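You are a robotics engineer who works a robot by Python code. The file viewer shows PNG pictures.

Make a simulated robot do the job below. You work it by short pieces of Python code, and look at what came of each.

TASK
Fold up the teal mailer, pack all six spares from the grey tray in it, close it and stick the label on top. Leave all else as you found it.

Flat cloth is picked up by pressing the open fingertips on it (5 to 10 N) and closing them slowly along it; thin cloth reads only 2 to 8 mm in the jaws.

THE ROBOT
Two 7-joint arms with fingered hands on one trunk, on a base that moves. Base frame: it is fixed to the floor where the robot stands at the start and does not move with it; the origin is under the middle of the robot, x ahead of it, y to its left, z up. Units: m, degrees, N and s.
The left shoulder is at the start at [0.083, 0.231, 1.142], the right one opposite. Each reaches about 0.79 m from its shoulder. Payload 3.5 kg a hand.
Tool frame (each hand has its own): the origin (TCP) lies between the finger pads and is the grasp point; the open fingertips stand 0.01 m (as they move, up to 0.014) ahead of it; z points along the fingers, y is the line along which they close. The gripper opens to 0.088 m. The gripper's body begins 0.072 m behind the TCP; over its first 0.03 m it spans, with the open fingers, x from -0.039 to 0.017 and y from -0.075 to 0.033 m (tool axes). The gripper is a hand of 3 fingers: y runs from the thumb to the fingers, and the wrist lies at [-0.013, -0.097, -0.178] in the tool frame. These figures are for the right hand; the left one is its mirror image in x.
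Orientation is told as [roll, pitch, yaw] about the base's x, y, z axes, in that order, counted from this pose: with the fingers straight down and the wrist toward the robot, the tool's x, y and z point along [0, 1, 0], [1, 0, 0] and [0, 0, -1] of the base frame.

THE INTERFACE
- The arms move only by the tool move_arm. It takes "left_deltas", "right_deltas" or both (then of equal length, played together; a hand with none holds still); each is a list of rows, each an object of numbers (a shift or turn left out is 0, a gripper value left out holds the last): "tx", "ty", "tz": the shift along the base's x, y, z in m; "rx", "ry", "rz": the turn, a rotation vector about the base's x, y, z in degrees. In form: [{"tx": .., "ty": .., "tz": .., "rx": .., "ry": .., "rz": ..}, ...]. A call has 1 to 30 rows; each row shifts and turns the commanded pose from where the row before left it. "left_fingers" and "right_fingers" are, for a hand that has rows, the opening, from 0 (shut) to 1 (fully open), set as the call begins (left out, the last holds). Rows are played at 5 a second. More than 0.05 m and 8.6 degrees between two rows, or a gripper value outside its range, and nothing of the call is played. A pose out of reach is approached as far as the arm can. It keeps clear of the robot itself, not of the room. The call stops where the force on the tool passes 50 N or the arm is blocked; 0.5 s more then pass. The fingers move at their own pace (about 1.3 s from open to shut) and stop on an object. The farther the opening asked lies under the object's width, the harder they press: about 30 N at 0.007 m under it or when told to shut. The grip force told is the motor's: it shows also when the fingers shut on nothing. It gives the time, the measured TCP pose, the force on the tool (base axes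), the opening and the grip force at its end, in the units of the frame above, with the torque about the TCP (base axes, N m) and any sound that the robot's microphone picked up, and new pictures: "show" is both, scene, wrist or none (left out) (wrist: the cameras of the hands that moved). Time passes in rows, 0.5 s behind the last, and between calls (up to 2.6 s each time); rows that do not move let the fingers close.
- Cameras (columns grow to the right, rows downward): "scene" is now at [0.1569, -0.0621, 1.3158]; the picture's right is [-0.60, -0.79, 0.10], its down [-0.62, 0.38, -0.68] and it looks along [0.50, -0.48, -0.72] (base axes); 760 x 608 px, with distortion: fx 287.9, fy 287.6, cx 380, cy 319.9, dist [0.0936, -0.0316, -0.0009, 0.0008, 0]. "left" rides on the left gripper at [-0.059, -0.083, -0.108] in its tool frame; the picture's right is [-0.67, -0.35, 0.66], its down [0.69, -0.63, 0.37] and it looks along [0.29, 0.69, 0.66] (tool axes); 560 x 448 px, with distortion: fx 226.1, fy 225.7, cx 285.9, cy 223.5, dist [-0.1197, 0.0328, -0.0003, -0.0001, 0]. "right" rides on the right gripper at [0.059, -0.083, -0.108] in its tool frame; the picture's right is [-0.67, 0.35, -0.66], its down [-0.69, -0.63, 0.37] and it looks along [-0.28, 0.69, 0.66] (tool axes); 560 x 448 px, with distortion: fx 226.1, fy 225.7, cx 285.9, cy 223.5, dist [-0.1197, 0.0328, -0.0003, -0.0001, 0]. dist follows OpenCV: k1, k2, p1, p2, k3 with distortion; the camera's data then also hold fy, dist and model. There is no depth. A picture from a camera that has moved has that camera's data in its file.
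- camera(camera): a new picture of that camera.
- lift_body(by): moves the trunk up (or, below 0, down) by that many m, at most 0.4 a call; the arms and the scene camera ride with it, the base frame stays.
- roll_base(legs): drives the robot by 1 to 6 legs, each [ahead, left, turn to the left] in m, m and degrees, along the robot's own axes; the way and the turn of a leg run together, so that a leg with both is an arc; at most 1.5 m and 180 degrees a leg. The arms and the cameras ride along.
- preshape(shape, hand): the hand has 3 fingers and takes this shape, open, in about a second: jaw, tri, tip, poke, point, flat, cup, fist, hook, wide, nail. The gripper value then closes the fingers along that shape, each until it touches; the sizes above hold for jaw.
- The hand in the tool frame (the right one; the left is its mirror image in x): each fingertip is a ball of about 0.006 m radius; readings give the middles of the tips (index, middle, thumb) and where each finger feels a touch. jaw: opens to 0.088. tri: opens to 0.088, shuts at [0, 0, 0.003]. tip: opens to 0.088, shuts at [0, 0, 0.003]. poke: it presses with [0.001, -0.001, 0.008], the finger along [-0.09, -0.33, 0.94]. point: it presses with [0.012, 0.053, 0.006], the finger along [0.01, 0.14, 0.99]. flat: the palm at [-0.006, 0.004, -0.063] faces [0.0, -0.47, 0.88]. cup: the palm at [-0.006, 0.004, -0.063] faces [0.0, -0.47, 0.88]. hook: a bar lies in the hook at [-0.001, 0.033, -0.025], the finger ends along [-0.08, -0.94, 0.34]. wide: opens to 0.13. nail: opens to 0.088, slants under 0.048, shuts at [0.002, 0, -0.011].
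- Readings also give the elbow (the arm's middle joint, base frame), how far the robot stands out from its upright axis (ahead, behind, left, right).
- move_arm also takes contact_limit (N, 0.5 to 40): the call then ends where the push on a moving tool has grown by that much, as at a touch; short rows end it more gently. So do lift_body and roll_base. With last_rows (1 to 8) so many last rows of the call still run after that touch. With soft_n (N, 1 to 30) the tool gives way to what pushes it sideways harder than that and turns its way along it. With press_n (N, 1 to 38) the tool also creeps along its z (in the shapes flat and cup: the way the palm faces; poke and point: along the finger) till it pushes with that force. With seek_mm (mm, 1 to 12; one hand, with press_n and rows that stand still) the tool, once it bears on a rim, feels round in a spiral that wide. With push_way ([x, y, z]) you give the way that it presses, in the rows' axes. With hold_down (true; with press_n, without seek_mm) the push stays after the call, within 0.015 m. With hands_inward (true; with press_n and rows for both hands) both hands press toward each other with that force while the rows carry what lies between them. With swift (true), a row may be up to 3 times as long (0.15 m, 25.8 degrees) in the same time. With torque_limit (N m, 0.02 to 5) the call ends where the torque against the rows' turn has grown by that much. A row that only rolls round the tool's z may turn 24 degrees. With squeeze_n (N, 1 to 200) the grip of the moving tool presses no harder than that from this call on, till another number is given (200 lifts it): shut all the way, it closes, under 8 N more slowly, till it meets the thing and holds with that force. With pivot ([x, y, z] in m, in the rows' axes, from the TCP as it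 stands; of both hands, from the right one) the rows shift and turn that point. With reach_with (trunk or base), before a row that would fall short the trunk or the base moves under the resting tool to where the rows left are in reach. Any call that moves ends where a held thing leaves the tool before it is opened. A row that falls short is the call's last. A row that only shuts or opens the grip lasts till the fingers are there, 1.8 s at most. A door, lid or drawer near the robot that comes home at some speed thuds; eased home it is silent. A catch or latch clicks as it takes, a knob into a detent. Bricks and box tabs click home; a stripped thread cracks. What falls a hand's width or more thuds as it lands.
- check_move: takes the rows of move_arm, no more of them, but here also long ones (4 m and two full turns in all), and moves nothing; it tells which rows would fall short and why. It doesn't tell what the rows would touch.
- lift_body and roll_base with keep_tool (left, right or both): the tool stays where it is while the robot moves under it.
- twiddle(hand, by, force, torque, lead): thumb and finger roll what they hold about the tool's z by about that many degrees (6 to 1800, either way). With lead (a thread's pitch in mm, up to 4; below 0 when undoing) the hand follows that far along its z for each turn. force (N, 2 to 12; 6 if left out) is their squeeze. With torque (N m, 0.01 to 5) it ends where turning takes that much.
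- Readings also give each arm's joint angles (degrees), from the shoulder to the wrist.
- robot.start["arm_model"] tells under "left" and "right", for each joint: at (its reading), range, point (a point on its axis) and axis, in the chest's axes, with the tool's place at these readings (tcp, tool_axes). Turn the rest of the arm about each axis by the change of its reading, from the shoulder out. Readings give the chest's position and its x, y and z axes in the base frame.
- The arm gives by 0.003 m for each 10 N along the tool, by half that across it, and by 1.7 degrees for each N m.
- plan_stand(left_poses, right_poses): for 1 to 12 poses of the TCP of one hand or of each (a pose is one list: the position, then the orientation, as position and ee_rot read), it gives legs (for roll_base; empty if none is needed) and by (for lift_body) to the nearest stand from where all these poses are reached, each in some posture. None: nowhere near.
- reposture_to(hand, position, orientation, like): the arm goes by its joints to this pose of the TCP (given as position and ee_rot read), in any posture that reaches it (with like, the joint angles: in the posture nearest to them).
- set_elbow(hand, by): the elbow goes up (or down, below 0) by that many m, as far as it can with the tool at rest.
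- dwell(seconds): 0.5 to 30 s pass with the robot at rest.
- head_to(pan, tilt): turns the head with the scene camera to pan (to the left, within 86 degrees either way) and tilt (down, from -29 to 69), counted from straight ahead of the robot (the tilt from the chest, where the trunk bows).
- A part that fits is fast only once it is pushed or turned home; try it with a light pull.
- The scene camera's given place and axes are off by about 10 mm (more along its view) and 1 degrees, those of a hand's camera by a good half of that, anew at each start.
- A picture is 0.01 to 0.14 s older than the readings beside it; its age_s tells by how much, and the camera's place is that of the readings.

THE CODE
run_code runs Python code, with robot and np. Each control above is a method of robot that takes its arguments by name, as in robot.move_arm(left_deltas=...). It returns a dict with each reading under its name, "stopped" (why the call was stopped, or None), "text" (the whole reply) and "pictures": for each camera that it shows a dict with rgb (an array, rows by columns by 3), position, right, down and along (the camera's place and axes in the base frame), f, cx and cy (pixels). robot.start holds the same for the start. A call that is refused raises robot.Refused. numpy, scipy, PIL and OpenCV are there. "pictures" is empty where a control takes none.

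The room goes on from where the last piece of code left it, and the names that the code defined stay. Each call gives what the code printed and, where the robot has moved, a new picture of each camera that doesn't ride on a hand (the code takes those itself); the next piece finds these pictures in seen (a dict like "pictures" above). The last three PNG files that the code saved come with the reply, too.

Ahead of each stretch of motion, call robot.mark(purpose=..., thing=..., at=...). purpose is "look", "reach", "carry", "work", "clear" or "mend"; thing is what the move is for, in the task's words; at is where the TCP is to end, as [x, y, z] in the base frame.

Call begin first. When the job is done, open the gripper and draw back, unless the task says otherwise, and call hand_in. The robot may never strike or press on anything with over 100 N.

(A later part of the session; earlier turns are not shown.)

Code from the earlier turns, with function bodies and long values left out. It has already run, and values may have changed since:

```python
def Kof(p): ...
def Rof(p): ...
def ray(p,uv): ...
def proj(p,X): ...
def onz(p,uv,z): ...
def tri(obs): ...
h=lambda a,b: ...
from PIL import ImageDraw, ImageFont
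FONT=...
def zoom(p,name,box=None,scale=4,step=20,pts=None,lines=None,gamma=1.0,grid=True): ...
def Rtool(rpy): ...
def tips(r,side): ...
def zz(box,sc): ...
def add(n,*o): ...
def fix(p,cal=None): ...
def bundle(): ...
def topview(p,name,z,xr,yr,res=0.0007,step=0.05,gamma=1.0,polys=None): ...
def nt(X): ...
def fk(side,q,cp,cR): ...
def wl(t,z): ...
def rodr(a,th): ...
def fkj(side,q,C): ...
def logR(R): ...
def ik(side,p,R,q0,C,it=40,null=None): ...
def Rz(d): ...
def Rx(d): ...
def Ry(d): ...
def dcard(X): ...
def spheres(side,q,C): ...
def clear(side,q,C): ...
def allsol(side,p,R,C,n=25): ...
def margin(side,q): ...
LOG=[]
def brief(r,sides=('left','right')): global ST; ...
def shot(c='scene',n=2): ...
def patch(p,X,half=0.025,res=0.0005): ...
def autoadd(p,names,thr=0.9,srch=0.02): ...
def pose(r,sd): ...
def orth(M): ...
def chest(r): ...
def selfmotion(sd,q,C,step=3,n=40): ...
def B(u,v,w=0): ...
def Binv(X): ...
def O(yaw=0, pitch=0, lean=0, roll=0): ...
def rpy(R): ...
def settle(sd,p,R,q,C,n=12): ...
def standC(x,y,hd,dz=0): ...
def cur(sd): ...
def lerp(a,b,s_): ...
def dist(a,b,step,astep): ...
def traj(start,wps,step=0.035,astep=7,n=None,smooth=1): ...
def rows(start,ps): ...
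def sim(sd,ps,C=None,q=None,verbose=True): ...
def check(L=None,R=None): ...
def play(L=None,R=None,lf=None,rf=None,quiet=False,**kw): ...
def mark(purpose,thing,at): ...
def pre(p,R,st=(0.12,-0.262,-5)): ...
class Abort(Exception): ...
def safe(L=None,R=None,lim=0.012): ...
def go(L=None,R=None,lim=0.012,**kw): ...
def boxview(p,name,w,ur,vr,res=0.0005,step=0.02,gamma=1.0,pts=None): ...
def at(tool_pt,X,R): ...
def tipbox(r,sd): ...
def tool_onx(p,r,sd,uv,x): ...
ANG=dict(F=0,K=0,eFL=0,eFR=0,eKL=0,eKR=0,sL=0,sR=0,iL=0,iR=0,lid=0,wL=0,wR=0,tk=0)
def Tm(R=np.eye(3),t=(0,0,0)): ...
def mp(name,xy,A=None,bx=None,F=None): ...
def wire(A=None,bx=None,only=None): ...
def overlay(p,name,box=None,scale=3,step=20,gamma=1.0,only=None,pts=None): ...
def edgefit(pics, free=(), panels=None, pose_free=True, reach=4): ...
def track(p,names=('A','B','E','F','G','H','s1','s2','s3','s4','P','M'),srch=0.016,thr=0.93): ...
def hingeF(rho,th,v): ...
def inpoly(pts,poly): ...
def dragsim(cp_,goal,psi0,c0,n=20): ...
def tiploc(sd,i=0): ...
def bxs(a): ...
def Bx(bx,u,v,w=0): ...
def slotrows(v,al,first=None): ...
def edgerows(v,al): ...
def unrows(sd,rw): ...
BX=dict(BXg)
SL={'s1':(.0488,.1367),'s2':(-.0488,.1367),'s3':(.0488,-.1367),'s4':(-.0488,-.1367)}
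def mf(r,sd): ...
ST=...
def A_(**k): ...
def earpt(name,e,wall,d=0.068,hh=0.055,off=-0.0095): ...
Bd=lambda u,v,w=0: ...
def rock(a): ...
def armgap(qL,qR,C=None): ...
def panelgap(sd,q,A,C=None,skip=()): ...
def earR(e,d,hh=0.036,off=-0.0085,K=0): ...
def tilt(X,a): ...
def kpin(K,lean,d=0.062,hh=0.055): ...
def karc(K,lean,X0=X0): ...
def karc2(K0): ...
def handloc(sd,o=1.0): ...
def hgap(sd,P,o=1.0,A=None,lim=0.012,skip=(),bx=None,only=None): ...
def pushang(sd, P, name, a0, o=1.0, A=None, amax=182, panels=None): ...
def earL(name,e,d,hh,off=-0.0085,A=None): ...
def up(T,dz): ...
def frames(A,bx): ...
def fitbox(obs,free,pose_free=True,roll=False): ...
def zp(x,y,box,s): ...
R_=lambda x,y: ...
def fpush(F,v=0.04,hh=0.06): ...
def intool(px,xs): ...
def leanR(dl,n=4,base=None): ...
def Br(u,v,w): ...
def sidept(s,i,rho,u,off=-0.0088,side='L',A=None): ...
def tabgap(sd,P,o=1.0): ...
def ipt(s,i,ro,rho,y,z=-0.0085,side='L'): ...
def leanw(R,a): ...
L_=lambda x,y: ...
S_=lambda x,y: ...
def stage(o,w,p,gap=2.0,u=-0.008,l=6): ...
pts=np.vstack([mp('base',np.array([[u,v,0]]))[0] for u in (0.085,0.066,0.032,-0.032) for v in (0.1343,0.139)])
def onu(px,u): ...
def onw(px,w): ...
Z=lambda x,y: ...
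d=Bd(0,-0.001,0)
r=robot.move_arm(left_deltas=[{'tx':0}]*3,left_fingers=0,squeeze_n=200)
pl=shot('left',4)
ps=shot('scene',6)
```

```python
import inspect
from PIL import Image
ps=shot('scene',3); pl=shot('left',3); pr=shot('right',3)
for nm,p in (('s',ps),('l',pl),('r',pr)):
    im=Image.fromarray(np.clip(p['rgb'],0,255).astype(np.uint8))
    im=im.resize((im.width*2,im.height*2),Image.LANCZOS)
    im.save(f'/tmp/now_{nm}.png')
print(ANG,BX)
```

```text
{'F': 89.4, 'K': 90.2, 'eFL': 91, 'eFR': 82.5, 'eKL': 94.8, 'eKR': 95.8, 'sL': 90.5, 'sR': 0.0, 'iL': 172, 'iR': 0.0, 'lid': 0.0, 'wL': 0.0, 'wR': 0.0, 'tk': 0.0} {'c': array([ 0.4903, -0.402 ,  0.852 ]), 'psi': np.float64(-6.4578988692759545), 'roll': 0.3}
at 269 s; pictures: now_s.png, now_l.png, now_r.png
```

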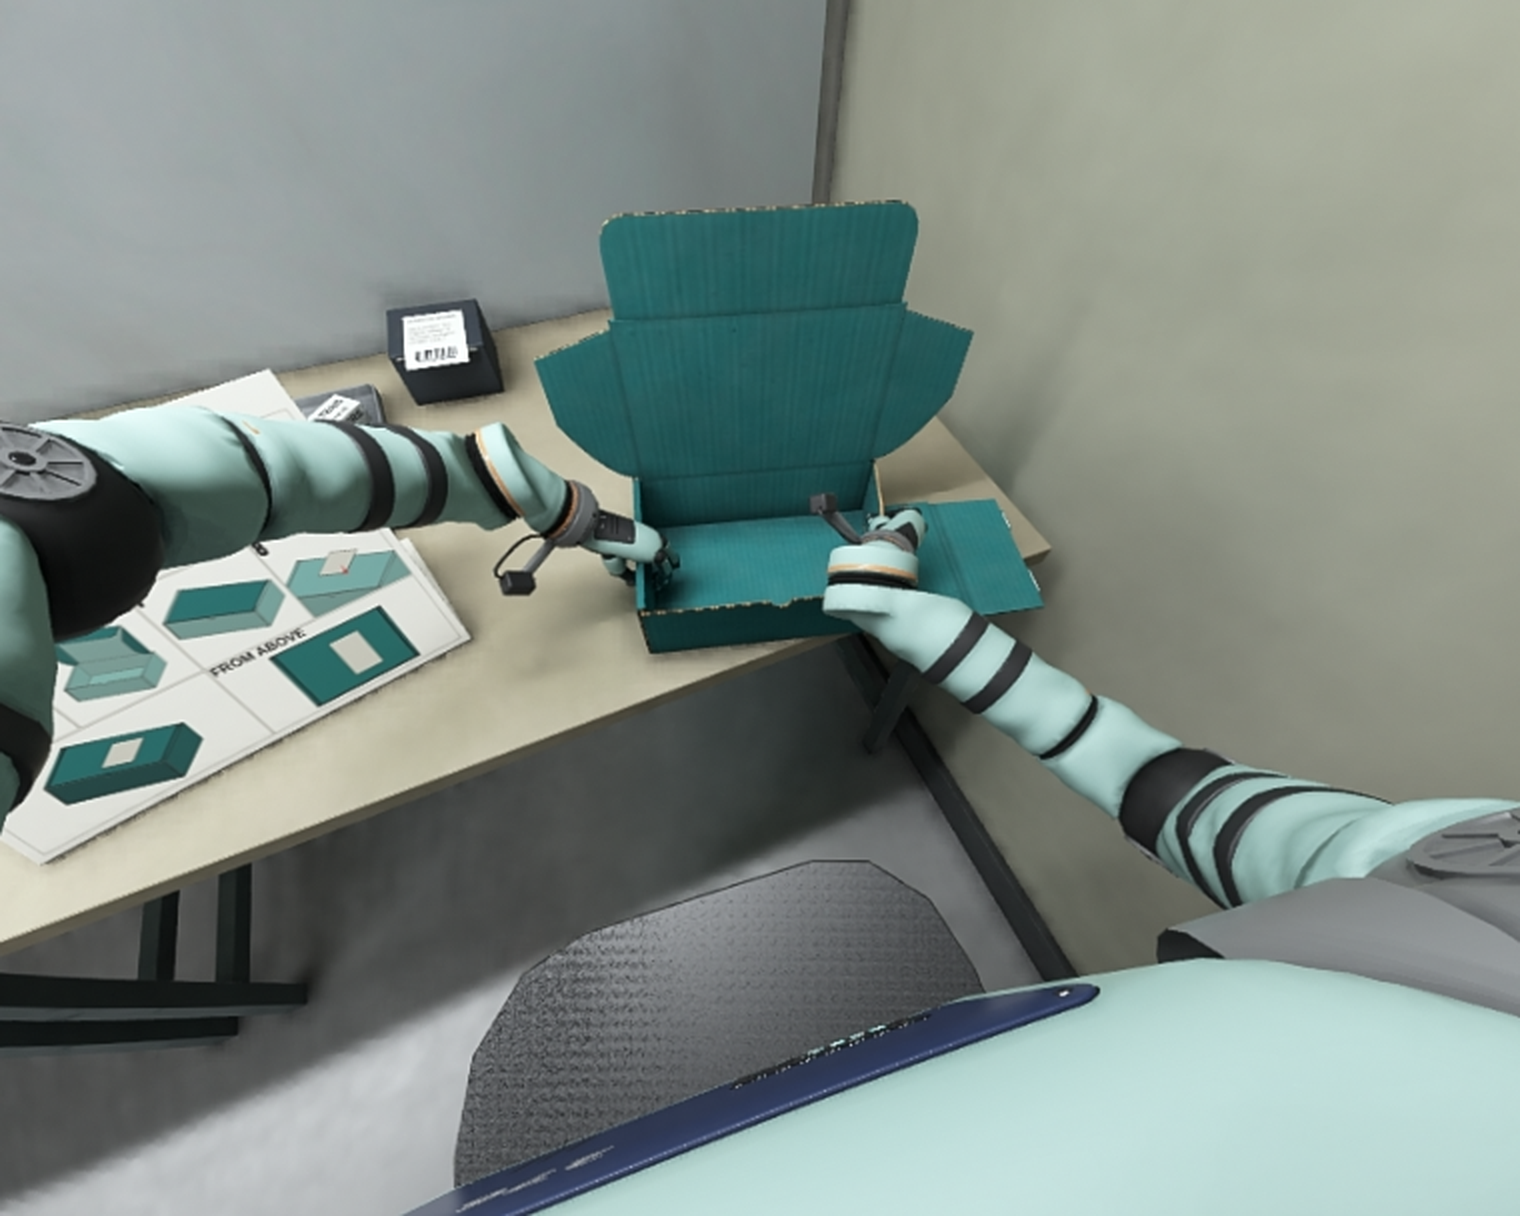

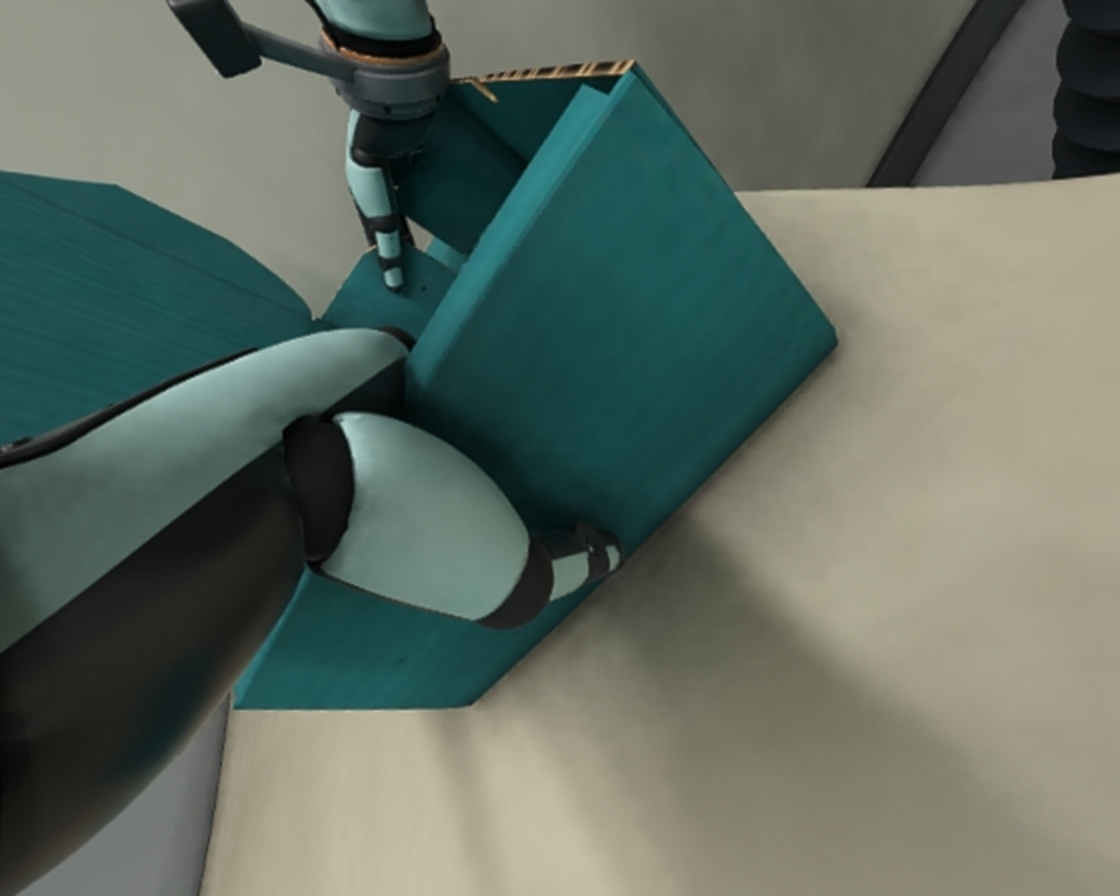

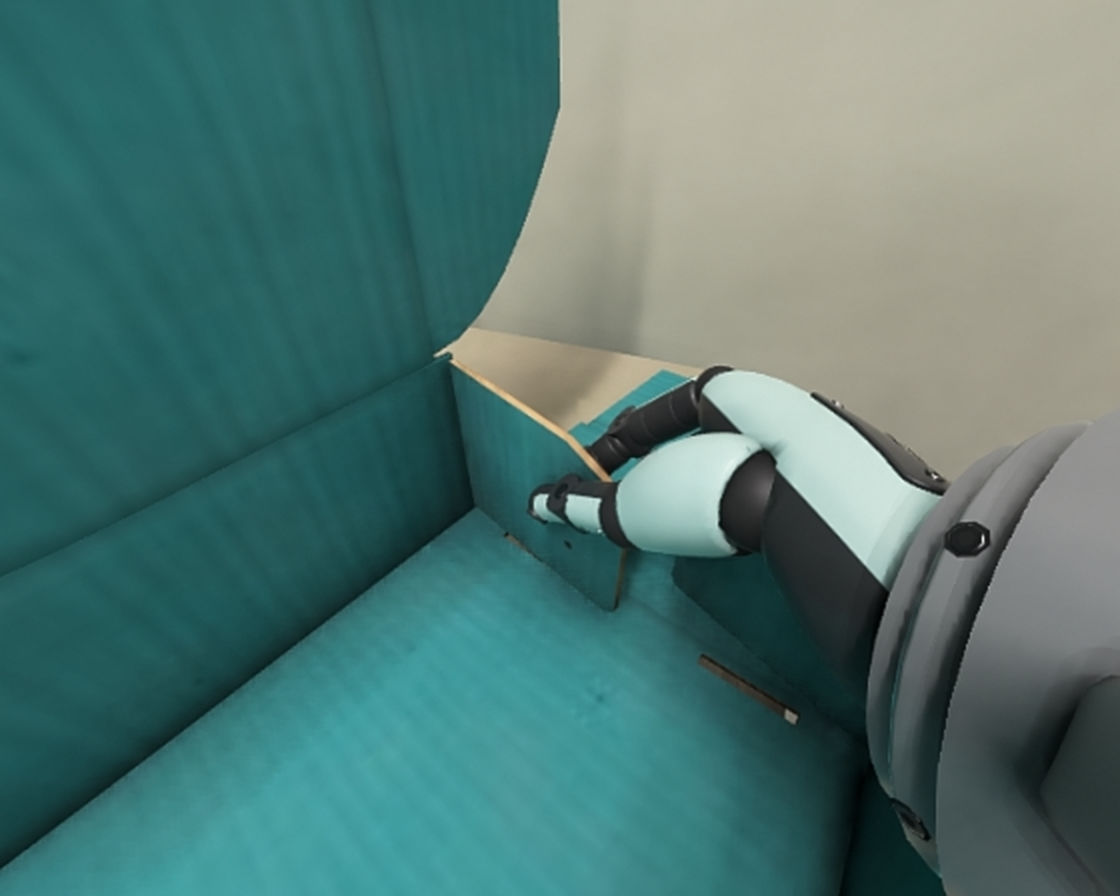

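```python
print(ST['text'])
zoom(pl,'/tmp/z1.png',box=(240,10,360,110),scale=9,step=10,gamma=0.7)
zoom(pr,'/tmp/z2.png',box=(230,230,450,400),scale=5,step=10,gamma=0.6)
```

```text
clock: 269.1
left_position: [0.498, -0.2632, 0.8738]
left_ee_rot: [5.6, -1.5, -96.6]
left_force: [-1.6, 1.3, 0.9]
left_mean force: [-0.3, -0.3, 0.53]
left_wrist_torque: [0.26, 0.04, 0.02]
left_finger_gap: 0.0088
left_grasp_force: 29.8
left_shape: jaw
left_fingertips: [[-0.0031, 0.0093, 0.0022], [0.008, 0.0099, 0.001], [-0.0003, -0.0072, 0.0023]]
left_touch: [[-0.0025, 0.0063, 0.0017], [0.0093, 0.0057, 0.0003], [-0.0009, -0.0027, 0.0023]]
left_joint angles: [89.3, 20.2, -120.1, 55.6, -17.4, 40.8, 71.0]
left_elbow: [0.3133, -0.0287, 1.2203]
right_position: [0.5, -0.532, 0.8925]
right_ee_rot: [45.5, -2.7, -78.5]
right_force: [0.7, -1.4, 21.9]
right_mean force: [-0.22, -1.08, 20.55]
right_still pressing with: 21
right_wrist_torque: [-0.84, 0.7, 0.08]
right_finger_gap: 0.0002
right_grasp_force: 28.9
right_shape: jaw
right_fingertips: [[0.004, 0.0152, 0.0021], [-0.012, 0.0115, 0.0079], [0.0101, 0.0075, 0.0004]]
right_touch: [[0.0059, 0.0135, 0.0033], [-0.0107, 0.01, 0.0094], [0.0081, 0.0093, -0.0004]]
right_joint angles: [16.5, 26.9, -28.5, 103.1, 5.5, -99.7, 161.2]
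right_elbow: [0.1134, -0.6271, 0.9789]
left joints allow a turn about the tool's z of: [20.0, -180.0]
trunk travel left (down, up): [-0.315, 0.139]
robot x, y, heading: [-0.0274, -0.2725, 1.8]
stands out: [0.58, 0.25, 0.308, 0.432]
chest position: [-0.0379, -0.2715, 1.2401]
chest axes: [[0.998, 0.0328, -0.0532], [-0.0329, 0.9995, -0.001], [0.0531, 0.0028, 0.9986]]
head pan, tilt: [-17.0, 56.9]
at 269 s; pictures: z1.png, z2.png
```

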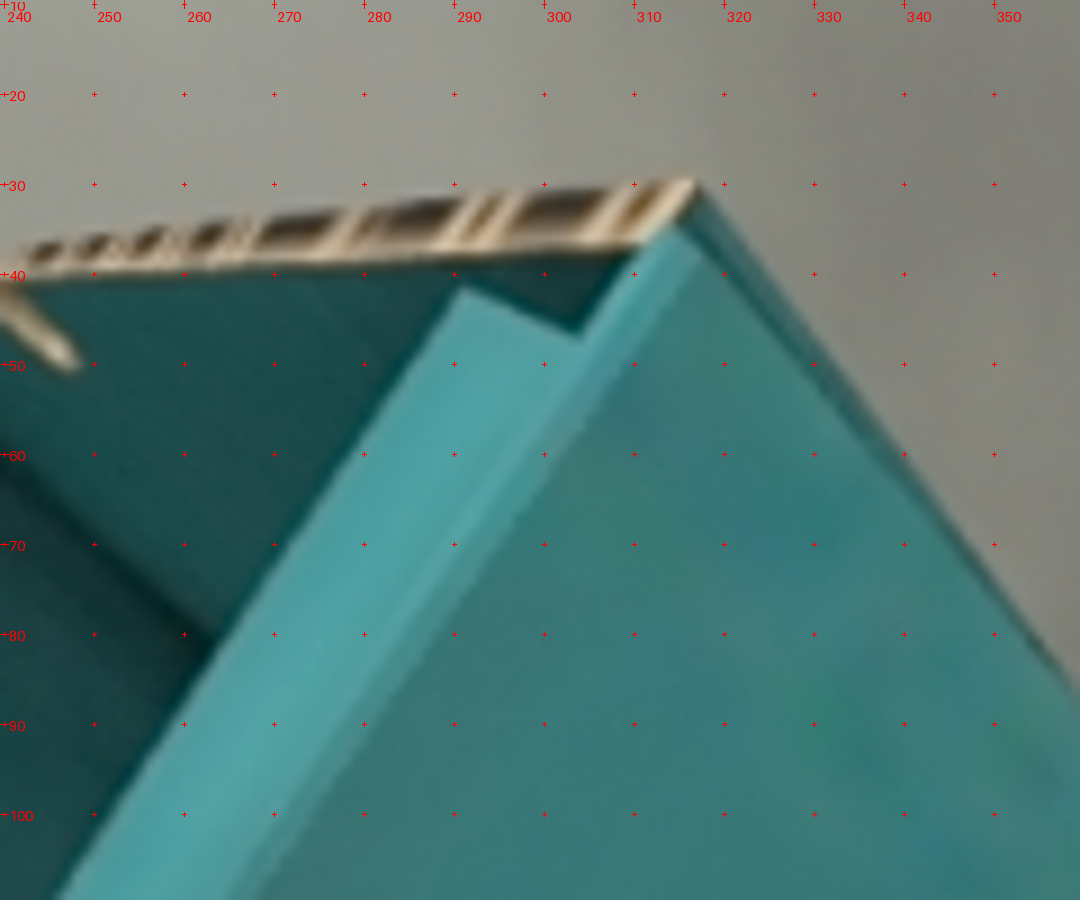

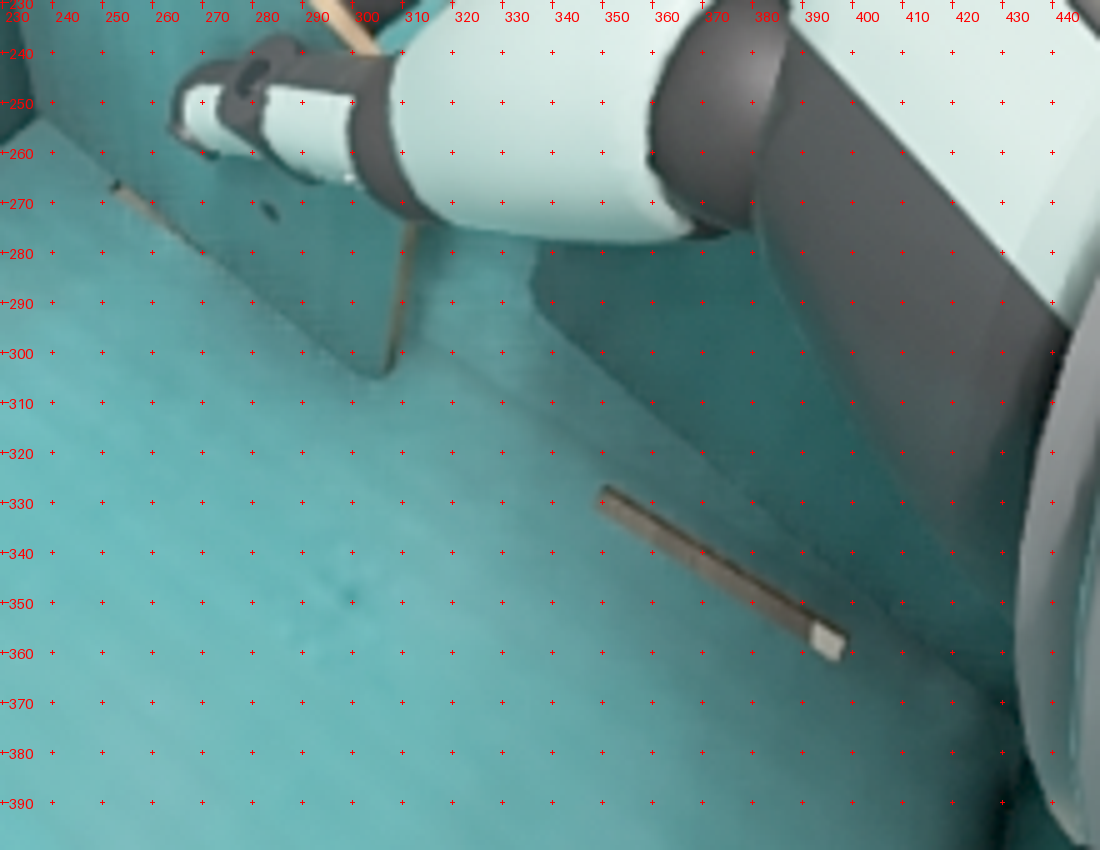

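```python
print(SL)
pr=shot('right',8); pf=fix(pr)
from scipy.ndimage import map_coordinates
def rect(p,us,vs,w=0.0):
    pf=fix(p); U,V=np.meshgrid(us,vs,indexing='ij'); X=BX['c']+np.stack([U,V,np.full_like(U,w)],-1).reshape(-1,3)@Rz(BX['psi']).T
    q=proj(pf,X); return np.stack([map_coordinates(p['rgb'][...,k].astype(float),[q[:,1],q[:,0]],order=3) for k in range(3)],-1).reshape(len(us),len(vs),3)
us=np.arange(0.03,-0.10,-0.0001); vs=np.arange(-0.115,-0.17,-0.0001)
I=rect(pr,us,vs); I2=np.clip(255*(np.clip(I,0,255)/140)**0.7,0,255).astype(np.uint8)
im=Image.fromarray(I2); d=ImageDraw.Draw(im)
for v in np.arange(-0.12,-0.17,-0.005): x=(-0.115-v)/0.0001; d.line([(x,0),(x,15)],fill='red'); d.text((x-10,16),'%.0f'%(-v*1000),fill='red',font=FONT)
for u in np.arange(0.02,-0.10,-0.01): y=(0.03-u)/0.0001; d.line([(0,y),(15,y)],fill='red'); d.text((16,y-6),'%.0f'%(u*1000),fill='red',font=FONT)
im.save('/tmp/z1.png')
for u0,u1 in ((-0.035,-0.045),(-0.05,-0.06),(-0.005,-0.025)):
    J=rect(pr,np.linspace(u0,u1,30),np.arange(-0.128,-0.156,-0.0005)).mean(0)
    print(u0,[(round(0.128e3+0.5*k,1),int(J[k,0]),int(J[k,1])) for k in range(len(J))])
```

```text
{'s1': (0.0488, 0.1367), 's2': (-0.0488, 0.1367), 's3': (0.0488, -0.1367), 's4': (-0.0488, -0.1367)}
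-0.035 [(128.0, 43, 93), (128.5, 43, 92), (129.0, 42, 91), (129.5, 41, 90), (130.0, 40, 88), (130.5, 40, 88), (131.0, 40, 88), (131.5, 40, 87), (132.0, 40, 88), (132.5, 40, 87), (133.0, 40, 87), (133.5, 40, 87), (134.0, 40, 86), (134.5, 39, 86), (135.0, 40, 86), (135.5, 41, 85), (136.0, 43, 84), (136.5, 48, 82), (137.0, 51, 76), (137.5, 54, 68), (138.0, 57, 62), (138.5, 61, 61), (139.0, 63, 60), (139.5, 65, 61), (140.0, 60, 56), (140.5, 42, 40), (141.0, 30, 31), (141.5, 33, 40), (142.0, 40, 55), (142.5, 39, 61), (143.0, 33, 60), (143.5, 30, 59), (144.0, 28, 58), (144.5, 27, 57), (145.0, 26, 55), (145.5, 25, 54), (146.0, 24, 54), (146.5, 25, 55), (147.0, 25, 56), (147.5, 26, 56), (148.0, 26, 57), (148.5, 26, 57), (149.0, 26, 57), (149.5, 26, 57), (150.0, 26, 58), (150.5, 26, 58), (151.0, 25, 57), (151.5, 25, 57), (152.0, 25, 57), (152.5, 25, 57), (153.0, 24, 56), (153.5, 24, 55), (154.0, 23, 53), (154.5, 21, 51), (155.0, 20, 49), (155.5, 18, 47)]
-0.05 [(128.0, 33, 75), (128.5, 33, 74), (129.0, 32, 73), (129.5, 32, 72), (130.0, 31, 71), (130.5, 31, 70), (131.0, 31, 70), (131.5, 31, 70), (132.0, 31, 70), (132.5, 31, 70), (133.0, 30, 70), (133.5, 30, 69), (134.0, 30, 68), (134.5, 29, 68), (135.0, 29, 67), (135.5, 30, 65), (136.0, 31, 64), (136.5, 35, 61), (137.0, 39, 57), (137.5, 42, 52), (138.0, 46, 49), (138.5, 48, 48), (139.0, 50, 48), (139.5, 51, 49), (140.0, 47, 44), (140.5, 32, 30), (141.0, 24, 25), (141.5, 28, 33), (142.0, 30, 41), (142.5, 25, 43), (143.0, 21, 42), (143.5, 19, 42), (144.0, 18, 41), (144.5, 17, 41), (145.0, 16, 40), (145.5, 16, 39), (146.0, 16, 40), (146.5, 16, 41), (147.0, 17, 42), (147.5, 18, 43), (148.0, 18, 44), (148.5, 18, 44), (149.0, 18, 44), (149.5, 17, 43), (150.0, 17, 43), (150.5, 16, 42), (151.0, 15, 41), (151.5, 15, 41), (152.0, 14, 41), (152.5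, 14, 41), (153.0, 15, 42), (153.5, 15, 42), (154.0, 15, 43), (154.5, 15, 43), (155.0, 14, 44), (155.5, 14, 44)]
-0.005 [(128.0, 56, 121), (128.5, 55, 119), (129.0, 54, 118), (129.5, 53, 117), (130.0, 52, 115), (130.5, 52, 115), (131.0, 52, 114), (131.5, 52, 114), (132.0, 53, 114), (132.5, 53, 114), (133.0, 52, 113), (133.5, 52, 113), (134.0, 51, 112), (134.5, 51, 111), (135.0, 50, 110), (135.5, 50, 109), (136.0, 49, 108), (136.5, 49, 107), (137.0, 48, 106), (137.5, 48, 106), (138.0, 48, 105), (138.5, 48, 105), (139.0, 48, 104), (139.5, 48, 104), (140.0, 49, 103), (140.5, 49, 102), (141.0, 48, 101), (141.5, 48, 100), (142.0, 47, 98), (142.5, 46, 96), (143.0, 45, 93), (143.5, 44, 91), (144.0, 43, 89), (144.5, 42, 87), (145.0, 41, 85), (145.5, 39, 83), (146.0, 39, 82), (146.5, 40, 84), (147.0, 41, 86), (147.5, 43, 87), (148.0, 43, 87), (148.5, 42, 87), (149.0, 41, 86), (149.5, 40, 85), (150.0, 40, 84), (150.5, 39, 83), (151.0, 39, 83), (151.5, 39, 82), (152.0, 39, 82), (152.5, 38, 82), (153.0, 38, 81), (153.5, 38, 81), (154.0, 37, 80), (154.5, 37, 80), (155.0, 36, 79), (155.5, 35, 78)]
at 269 s; pictures: z1.png
```

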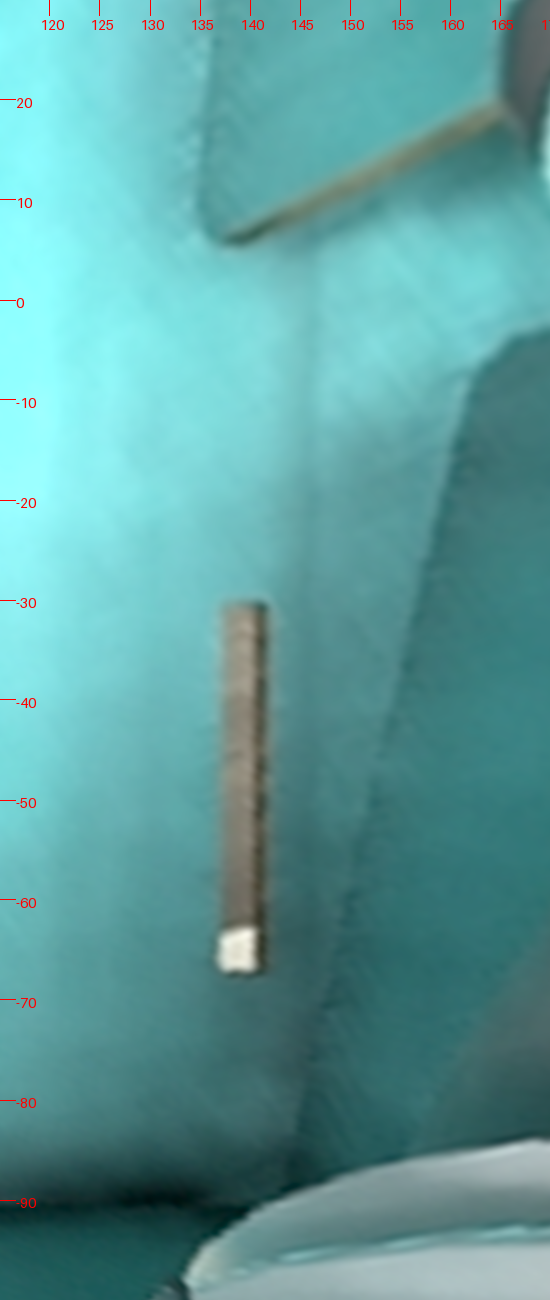

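```python
for r in LOG[-22:]:
    R=Rtool(r['left_ee_rot']); tc=r.get('left_touch')
    s=''
    if tc:
        try:
            s=[ (Binv(np.array(r['left_position'])+R@np.array(t))*1000).round(1).tolist() if t is not None and len(t)==3 else None for t in tc]
        except Exception as e: s=str(tc)
    print(r['clock'],(Binv(r['left_position'])*1000).round(1),r['left_ee_rot'],'F',r.get('left_mean force',r['left_force']),'T',r['left_wrist_torque'],'gap',r['left_finger_gap'],r['left_grasp_force'],s,r['stopped'])
```

```text
241.7 [-10.4 127.   84.5] [6.1, -14.2, -98.2] F [-0.64, 0.48, 2.39] T [-0.14, -0.01, -0.08] gap 0.08 0.1 [None, [-5.0, 72.8, 88.4], None] None
241.7 [-10.4 127.   84.5] [6.1, -14.2, -98.2] F [-0.64, 0.48, 2.39] T [-0.14, -0.01, -0.08] gap 0.08 0.1 [None, [-5.0, 72.8, 88.4], None] None
243.3 [ -7.6 116.7  65.7] [6.1, -10.9, -97.4] F [-0.3, -0.2, 3.0] T [-0.14, 0.05, -0.02] gap 0.0635 0.0 [[-11.8, 78.7, 65.4], [0.5, 75.6, 64.3], None] None
244.3 [ -9.3 121.9  50. ] [5.9, -8.0, -97.6] F [0.8, -0.4, 1.9] T [-0.04, -0.04, -0.01] gap 0.0503 4.8 [[-13.8, 92.6, 47.3], None, [-8.4, 143.2, 43.5]] None
244.3 [ -9.3 121.9  50. ] [5.9, -8.0, -97.6] F [0.8, -0.4, 1.9] T [-0.04, -0.04, -0.01] gap 0.0503 4.8 [[-13.8, 92.6, 47.3], None, [-8.4, 143.2, 43.5]] None
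245.9 [ -8.  131.3  39. ] [6.6, -4.5, -96.6] F [-1.7, 4.3, 3.4] T [0.05, 0.06, 0.02] gap 0.0286 4.2 [[-12.6, 117.2, 34.9], None, [-8.4, 143.0, 36.1]] None
247.2 [ -6.9 137.7  36.7] [5.6, -2.0, -96.9] F [0.3, 6.2, 1.7] T [0.01, 0.03, -0.03] gap 0.0185 13.0 [[-11.8, 129.8, 34.7], [2.1, 129.7, 36.8], [-6.7, 143.0, 35.0]] None
247.2 [ -6.9 137.7  36.7] [5.6, -2.0, -96.9] F [0.3, 6.2, 1.7] T [0.01, 0.03, -0.03] gap 0.0185 13.0 [[-11.8, 129.8, 34.7], [2.1, 129.7, 36.8], [-6.7, 143.0, 35.0]] None
248.4 [ -6.  138.7  36.8] [5.8, -1.9, -96.6] F [1.68, 5.52, 2.09] T [0.02, -0.05, 0.04] gap 0.0124 26.2 [[-11.6, 132.8, 33.7], [2.6, 133.4, 37.6], [-6.7, 142.3, 35.5]] None
250.3 [ -5.4 139.5  34.1] [5.9, -2.2, -96.7] F [-2.89, 1.02, 15.54] T [-0.04, 0.04, 0.26] gap 0.013 26.6 [[-17.9, 132.7, 30.9], [2.7, 132.5, 34.1], [-7.4, 141.0, 34.7]] None
251.4 [ -5.2 140.6  35.3] [5.5, -1.8, -96.6] F [1.09, -2.49, 1.65] T [-0.07, 0.03, 0.06] gap 0.0116 30.4 [[-10.4, 133.1, 31.5], [3.6, 132.5, 34.7], [-5.3, 141.6, 35.7]] None
253.4 [ -6.1 138.4  15.6] [5.5, -1.8, -96.5] F [-0.38, -0.62, 21.42] T [0.18, 0.17, 0.09] gap 0.0113 13.9 [[-11.1, 132.4, 13.0], [2.7, 132.3, 16.1], [-4.7, 141.2, 14.5]] None
255.0 [ -6.6 138.2  15. ] [5.3, -1.5, -96.4] F [0.18, -2.71, 35.41] T [0.47, 0.41, 0.14] gap 0.0117 7.9 [[-11.0, 132.8, 13.3], None, [-5.9, 142.6, 14.4]] None
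256.3 [ -6.8 139.5  14.5] [5.4, -1.4, -96.7] F [2.11, -3.6, 9.3] T [0.42, 0.16, 0.12] gap 0.0069 30.3 [[-11.1, 134.6, 12.3], [2.6, 134.8, 13.3], [-7.2, 143.1, 13.5]] None
257.7 [ -7.6 138.   16.2] [5.4, -1.2, -96.4] F [0.34, -3.83, 37.18] T [0.63, 0.32, 0.19] gap 0.007 30.5 [[-12.2, 133.5, 14.3], [1.7, 133.2, 16.6], [-7.7, 142.0, 14.6]] None
259.2 [ -8.2 134.   23.2] [5.5, -1.9, -96.8] F [0.2, -0.66, 1.04] T [-0.02, 0.03, 0.01] gap 0.035 0.0 [None, [0.7, 115.0, 20.2], None] None
260.9 [ -6.7 135.5  14.7] [5.3, -1.5, -96.7] F [-0.81, -6.41, 24.9] T [0.42, 0.21, 0.07] gap 0.0383 0.1 [[-11.1, 115.6, 10.6], None, None] None
263.9 [ -8.  137.4  14.7] [5.0, -0.7, -96.4] F [-1.47, -4.66, 24.06] T [0.86, 0.14, 0.17] gap 0.0164 30.5 [[-12.7, 125.5, 12.4], [1.4, 125.1, 13.8], [-7.6, 143.9, 13.6]] None
265.4 [ -8.1 137.7  15.1] [5.0, -0.7, -96.5] F [0.29, -5.46, 16.79] T [0.84, 0.11, 0.17] gap 0.0161 30.8 [[-13.7, 126.3, 12.5], [0.9, 125.9, 13.9], [-7.7, 142.6, 13.3]] None
266.8 [ -8.1 137.8  15.2] [5.1, -0.6, -96.5] F [0.35, -5.36, 11.06] T [0.85, 0.12, 0.16] gap 0.0153 30.1 [[-13.2, 126.4, 13.2], [1.8, 126.4, 13.3], [-8.0, 142.7, 13.5]] None
267.6 [ -9.6 139.3  19.9] [5.6, -1.6, -96.7] F [0.5, -0.7, 1.3] T [0.07, 0.03, 0.01] gap 0.0233 0.0  None
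269.1 [ -8.  138.8  21.8] [5.6, -1.5, -96.6] F [-0.3, -0.3, 0.53] T [0.26, 0.04, 0.02] gap 0.0088 29.8 [[-10.3, 132.4, 20.0], [1.3, 133.1, 22.6], [-8.7, 141.4, 19.4]] None
at 269 s; pictures: none, as the robot has not moved
```

```python
P0=cur('left')
P1=(B(-0.008,0.1388,0.0235),O(-90,12,5.5))
T=traj(P0,[P1],step=0.01,astep=4)
mark('work','teal mailer: left inner wall, tabs into slots',B(-0.008,0.1388,0.018))
r=go(L=T+[T[-1]],lf=0.0,squeeze_n=14)
def touchbox(r,sd):
    R=Rtool(r[sd+'_ee_rot']); return [(Binv(np.array(r[sd+'_position'])+R@np.array(t))*1000).round(1).tolist() if t is not None and len(t)==3 else None for t in (r.get(sd+'_touch') or [])]
print(touchbox(r,'left'))
r=robot.move_arm(left_deltas=[{'tx':0.0}]*6,press_n=34,push_way=[0,0,-1],show='wrist'); brief(r,['left'])
print(Binv(r['left_position']).round(4),touchbox(r,'left'))
pl2=shot('left',4); zoom(pl2,'/tmp/z1.png',scale=2,gamma=0.7)
```

```text
sim left 4 rows err 0.000 margin 33 {'wall': 0.507, 'card': 0.069, 'table': 0.059, 'back': 0.5} [ 77.  24. -99.  51. -34.  50.  67.] [0.3  0.   1.17]
t 270.9 stopped: None
  left [0.499, -0.2633, 0.8736] [5.5, -11.7, -97.4] F [2.3, 0.2, 0.5] T [0.46, 0.15, 0.09] gap 0.0092 14.6 jaw
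    q [82.5, 23.3, -111.5, 52.6, -16.0, 47.3, 59.5] elb [0.3107, -0.0069, 1.1939] {'wall': 0.517, 'card': 0.071, 'table': 0.06, 'back': 0.503}
  >> left_touch: [[-0.0033, 0.0048, 0.0008], [0.0095, 0.0064, 0.0016], [-0.0003, -0.0035, 0.0028]]
  >> right_still pressing with: 21
  >> right_touch: [[0.0051, 0.0134, 0.0021], [-0.0108, 0.0099, 0.0092], [0.0075, 0.0103, -0.0012]]
  >> left joints allow a turn about the tool's z of: [20.0, -160.0]
    box left [-0.007   0.1388  0.0216] miss mm [ 1.  -0.1 -1.9]
[[-10.3, 133.9, 21.5], [2.5, 132.2, 22.2], [-7.0, 141.6, 18.1]]
t 272.3 stopped: None
  left [0.4986, -0.2626, 0.8723] [5.4, -11.8, -97.1] F [1.2, 0.1, 35.9] T [0.56, 0.48, 0.11] gap 0.0093 13.7 jaw
    q [81.7, 22.3, -111.3, 50.1, -16.2, 48.9, 58.8] elb [0.3082, -0.0083, 1.1883] {'wall': 0.518, 'card': 0.069, 'table': 0.059, 'back': 0.503}
  >> left_mean force: [0.3, 0.87, 23.71]
  >> left_touch: [[-0.0047, 0.0052, 0.0008], [0.0092, 0.0056, 0.0011], [-0.0003, -0.0051, 0.0041]]
  >> right_mean force: [4.56, -1.62, 20.02]
  >> right_still pressing with: 21
  >> right_touch: [[0.0048, 0.013, 0.0032], [-0.0109, 0.0097, 0.0093], [0.0089, 0.0098, -0.0004]]
  >> left joints allow a turn about the tool's z of: [20.0, -170.0]
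[-0.0075  0.1394  0.0203] [[-12.1, 134.1, 20.2], [1.7, 133.8, 21.2], [-7.3, 143.6, 15.2]]
at 272 s; pictures: scene, z1.png
```

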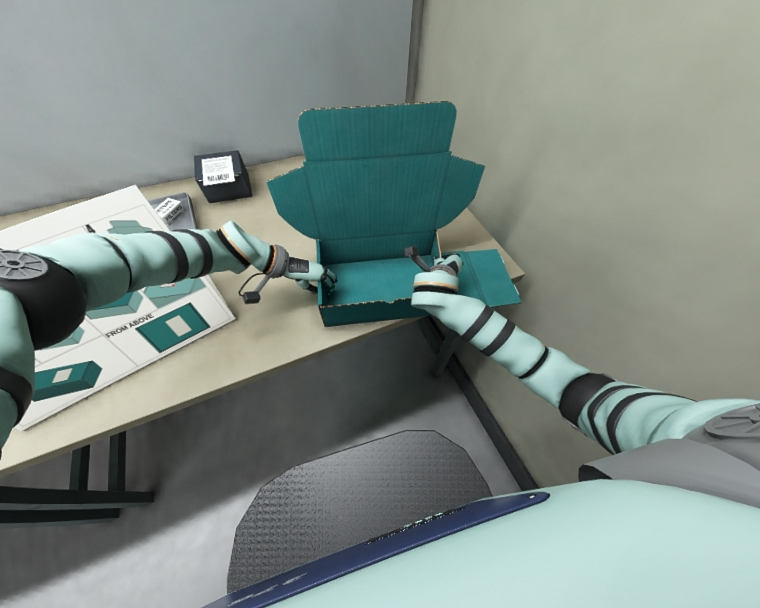

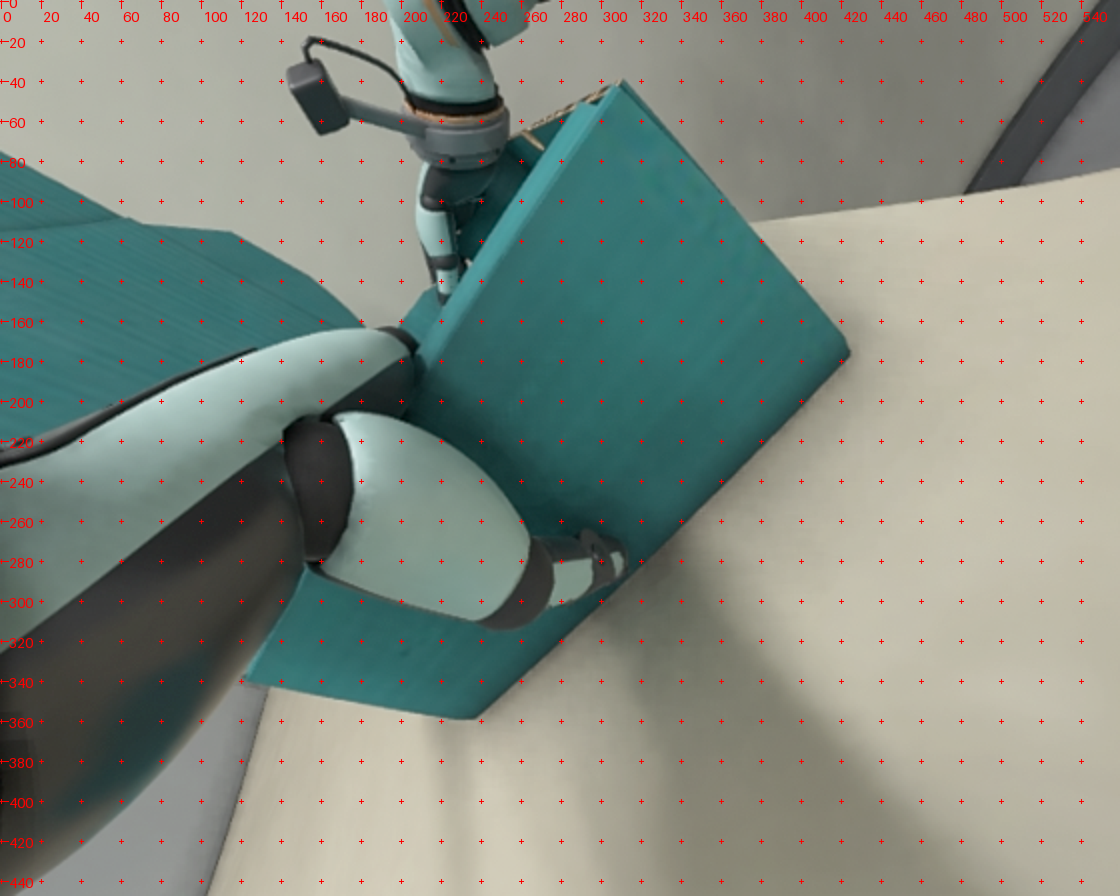

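```python
pl2=shot('left',10)
zoom(pl2,'/tmp/z1.png',box=(265,25,335,85),scale=15,step=10,gamma=0.7)
zoom(pl2,'/tmp/z2.png',box=(105,270,185,360),scale=11,step=10,gamma=0.6)
print(r['text'])
print(fix(pl2)['position'],Binv(fix(pl2)['position']))
print(Binv(fix(pl)['position']))
```

```text
clock: 272.3
left_position: [0.4986, -0.2626, 0.8723]
left_ee_rot: [5.4, -11.8, -97.1]
left_force: [1.2, 0.1, 35.9]
left_mean force: [0.3, 0.87, 23.71]
left_wrist_torque: [0.56, 0.48, 0.11]
left_finger_gap: 0.0093
left_grasp_force: 13.7
left_shape: jaw
left_fingertips: [[-0.005, 0.009, 0.0023], [0.0094, 0.0094, 0.0022], [0.0002, -0.0095, 0.0025]]
left_touch: [[-0.0047, 0.0052, 0.0008], [0.0092, 0.0056, 0.0011], [-0.0003, -0.0051, 0.0041]]
left_joint angles: [81.7, 22.3, -111.3, 50.1, -16.2, 48.9, 58.8]
left_elbow: [0.3082, -0.0083, 1.1883]
right_position: [0.4995, -0.5323, 0.8924]
right_ee_rot: [45.3, -2.7, -78.5]
right_force: [6.5, -2.1, 21.8]
right_mean force: [4.56, -1.62, 20.02]
right_still pressing with: 21
right_wrist_torque: [-0.89, 0.87, 0.23]
right_finger_gap: 0.0002
right_grasp_force: 29.6
right_shape: jaw
right_fingertips: [[0.004, 0.0152, 0.0021], [-0.012, 0.0115, 0.0079], [0.0101, 0.0075, 0.0004]]
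right_touch: [[0.0048, 0.013, 0.0032], [-0.0109, 0.0097, 0.0093], [0.0089, 0.0098, -0.0004]]
right_joint angles: [16.8, 27.0, -28.6, 102.5, 5.6, -99.3, 161.0]
right_elbow: [0.1144, -0.626, 0.9786]
left joints allow a turn about the tool's z of: [20.0, -170.0]
trunk travel left (down, up): [-0.315, 0.139]
robot x, y, heading: [-0.0273, -0.2726, 1.8]
stands out: [0.592, 0.25, 0.33, 0.432]
chest position: [-0.0416, -0.2714, 1.2406]
chest axes: [[0.9982, 0.0328, -0.0504], [-0.0329, 0.9995, -0.0007], [0.0503, 0.0024, 0.9987]]
head pan, tilt: [-17.0, 56.9]
[ 0.4511 -0.1663  0.949 ] [-0.0655  0.2297  0.097 ]
[-0.0685  0.2143  0.1116]
at 272 s; pictures: z1.png, z2.png
```

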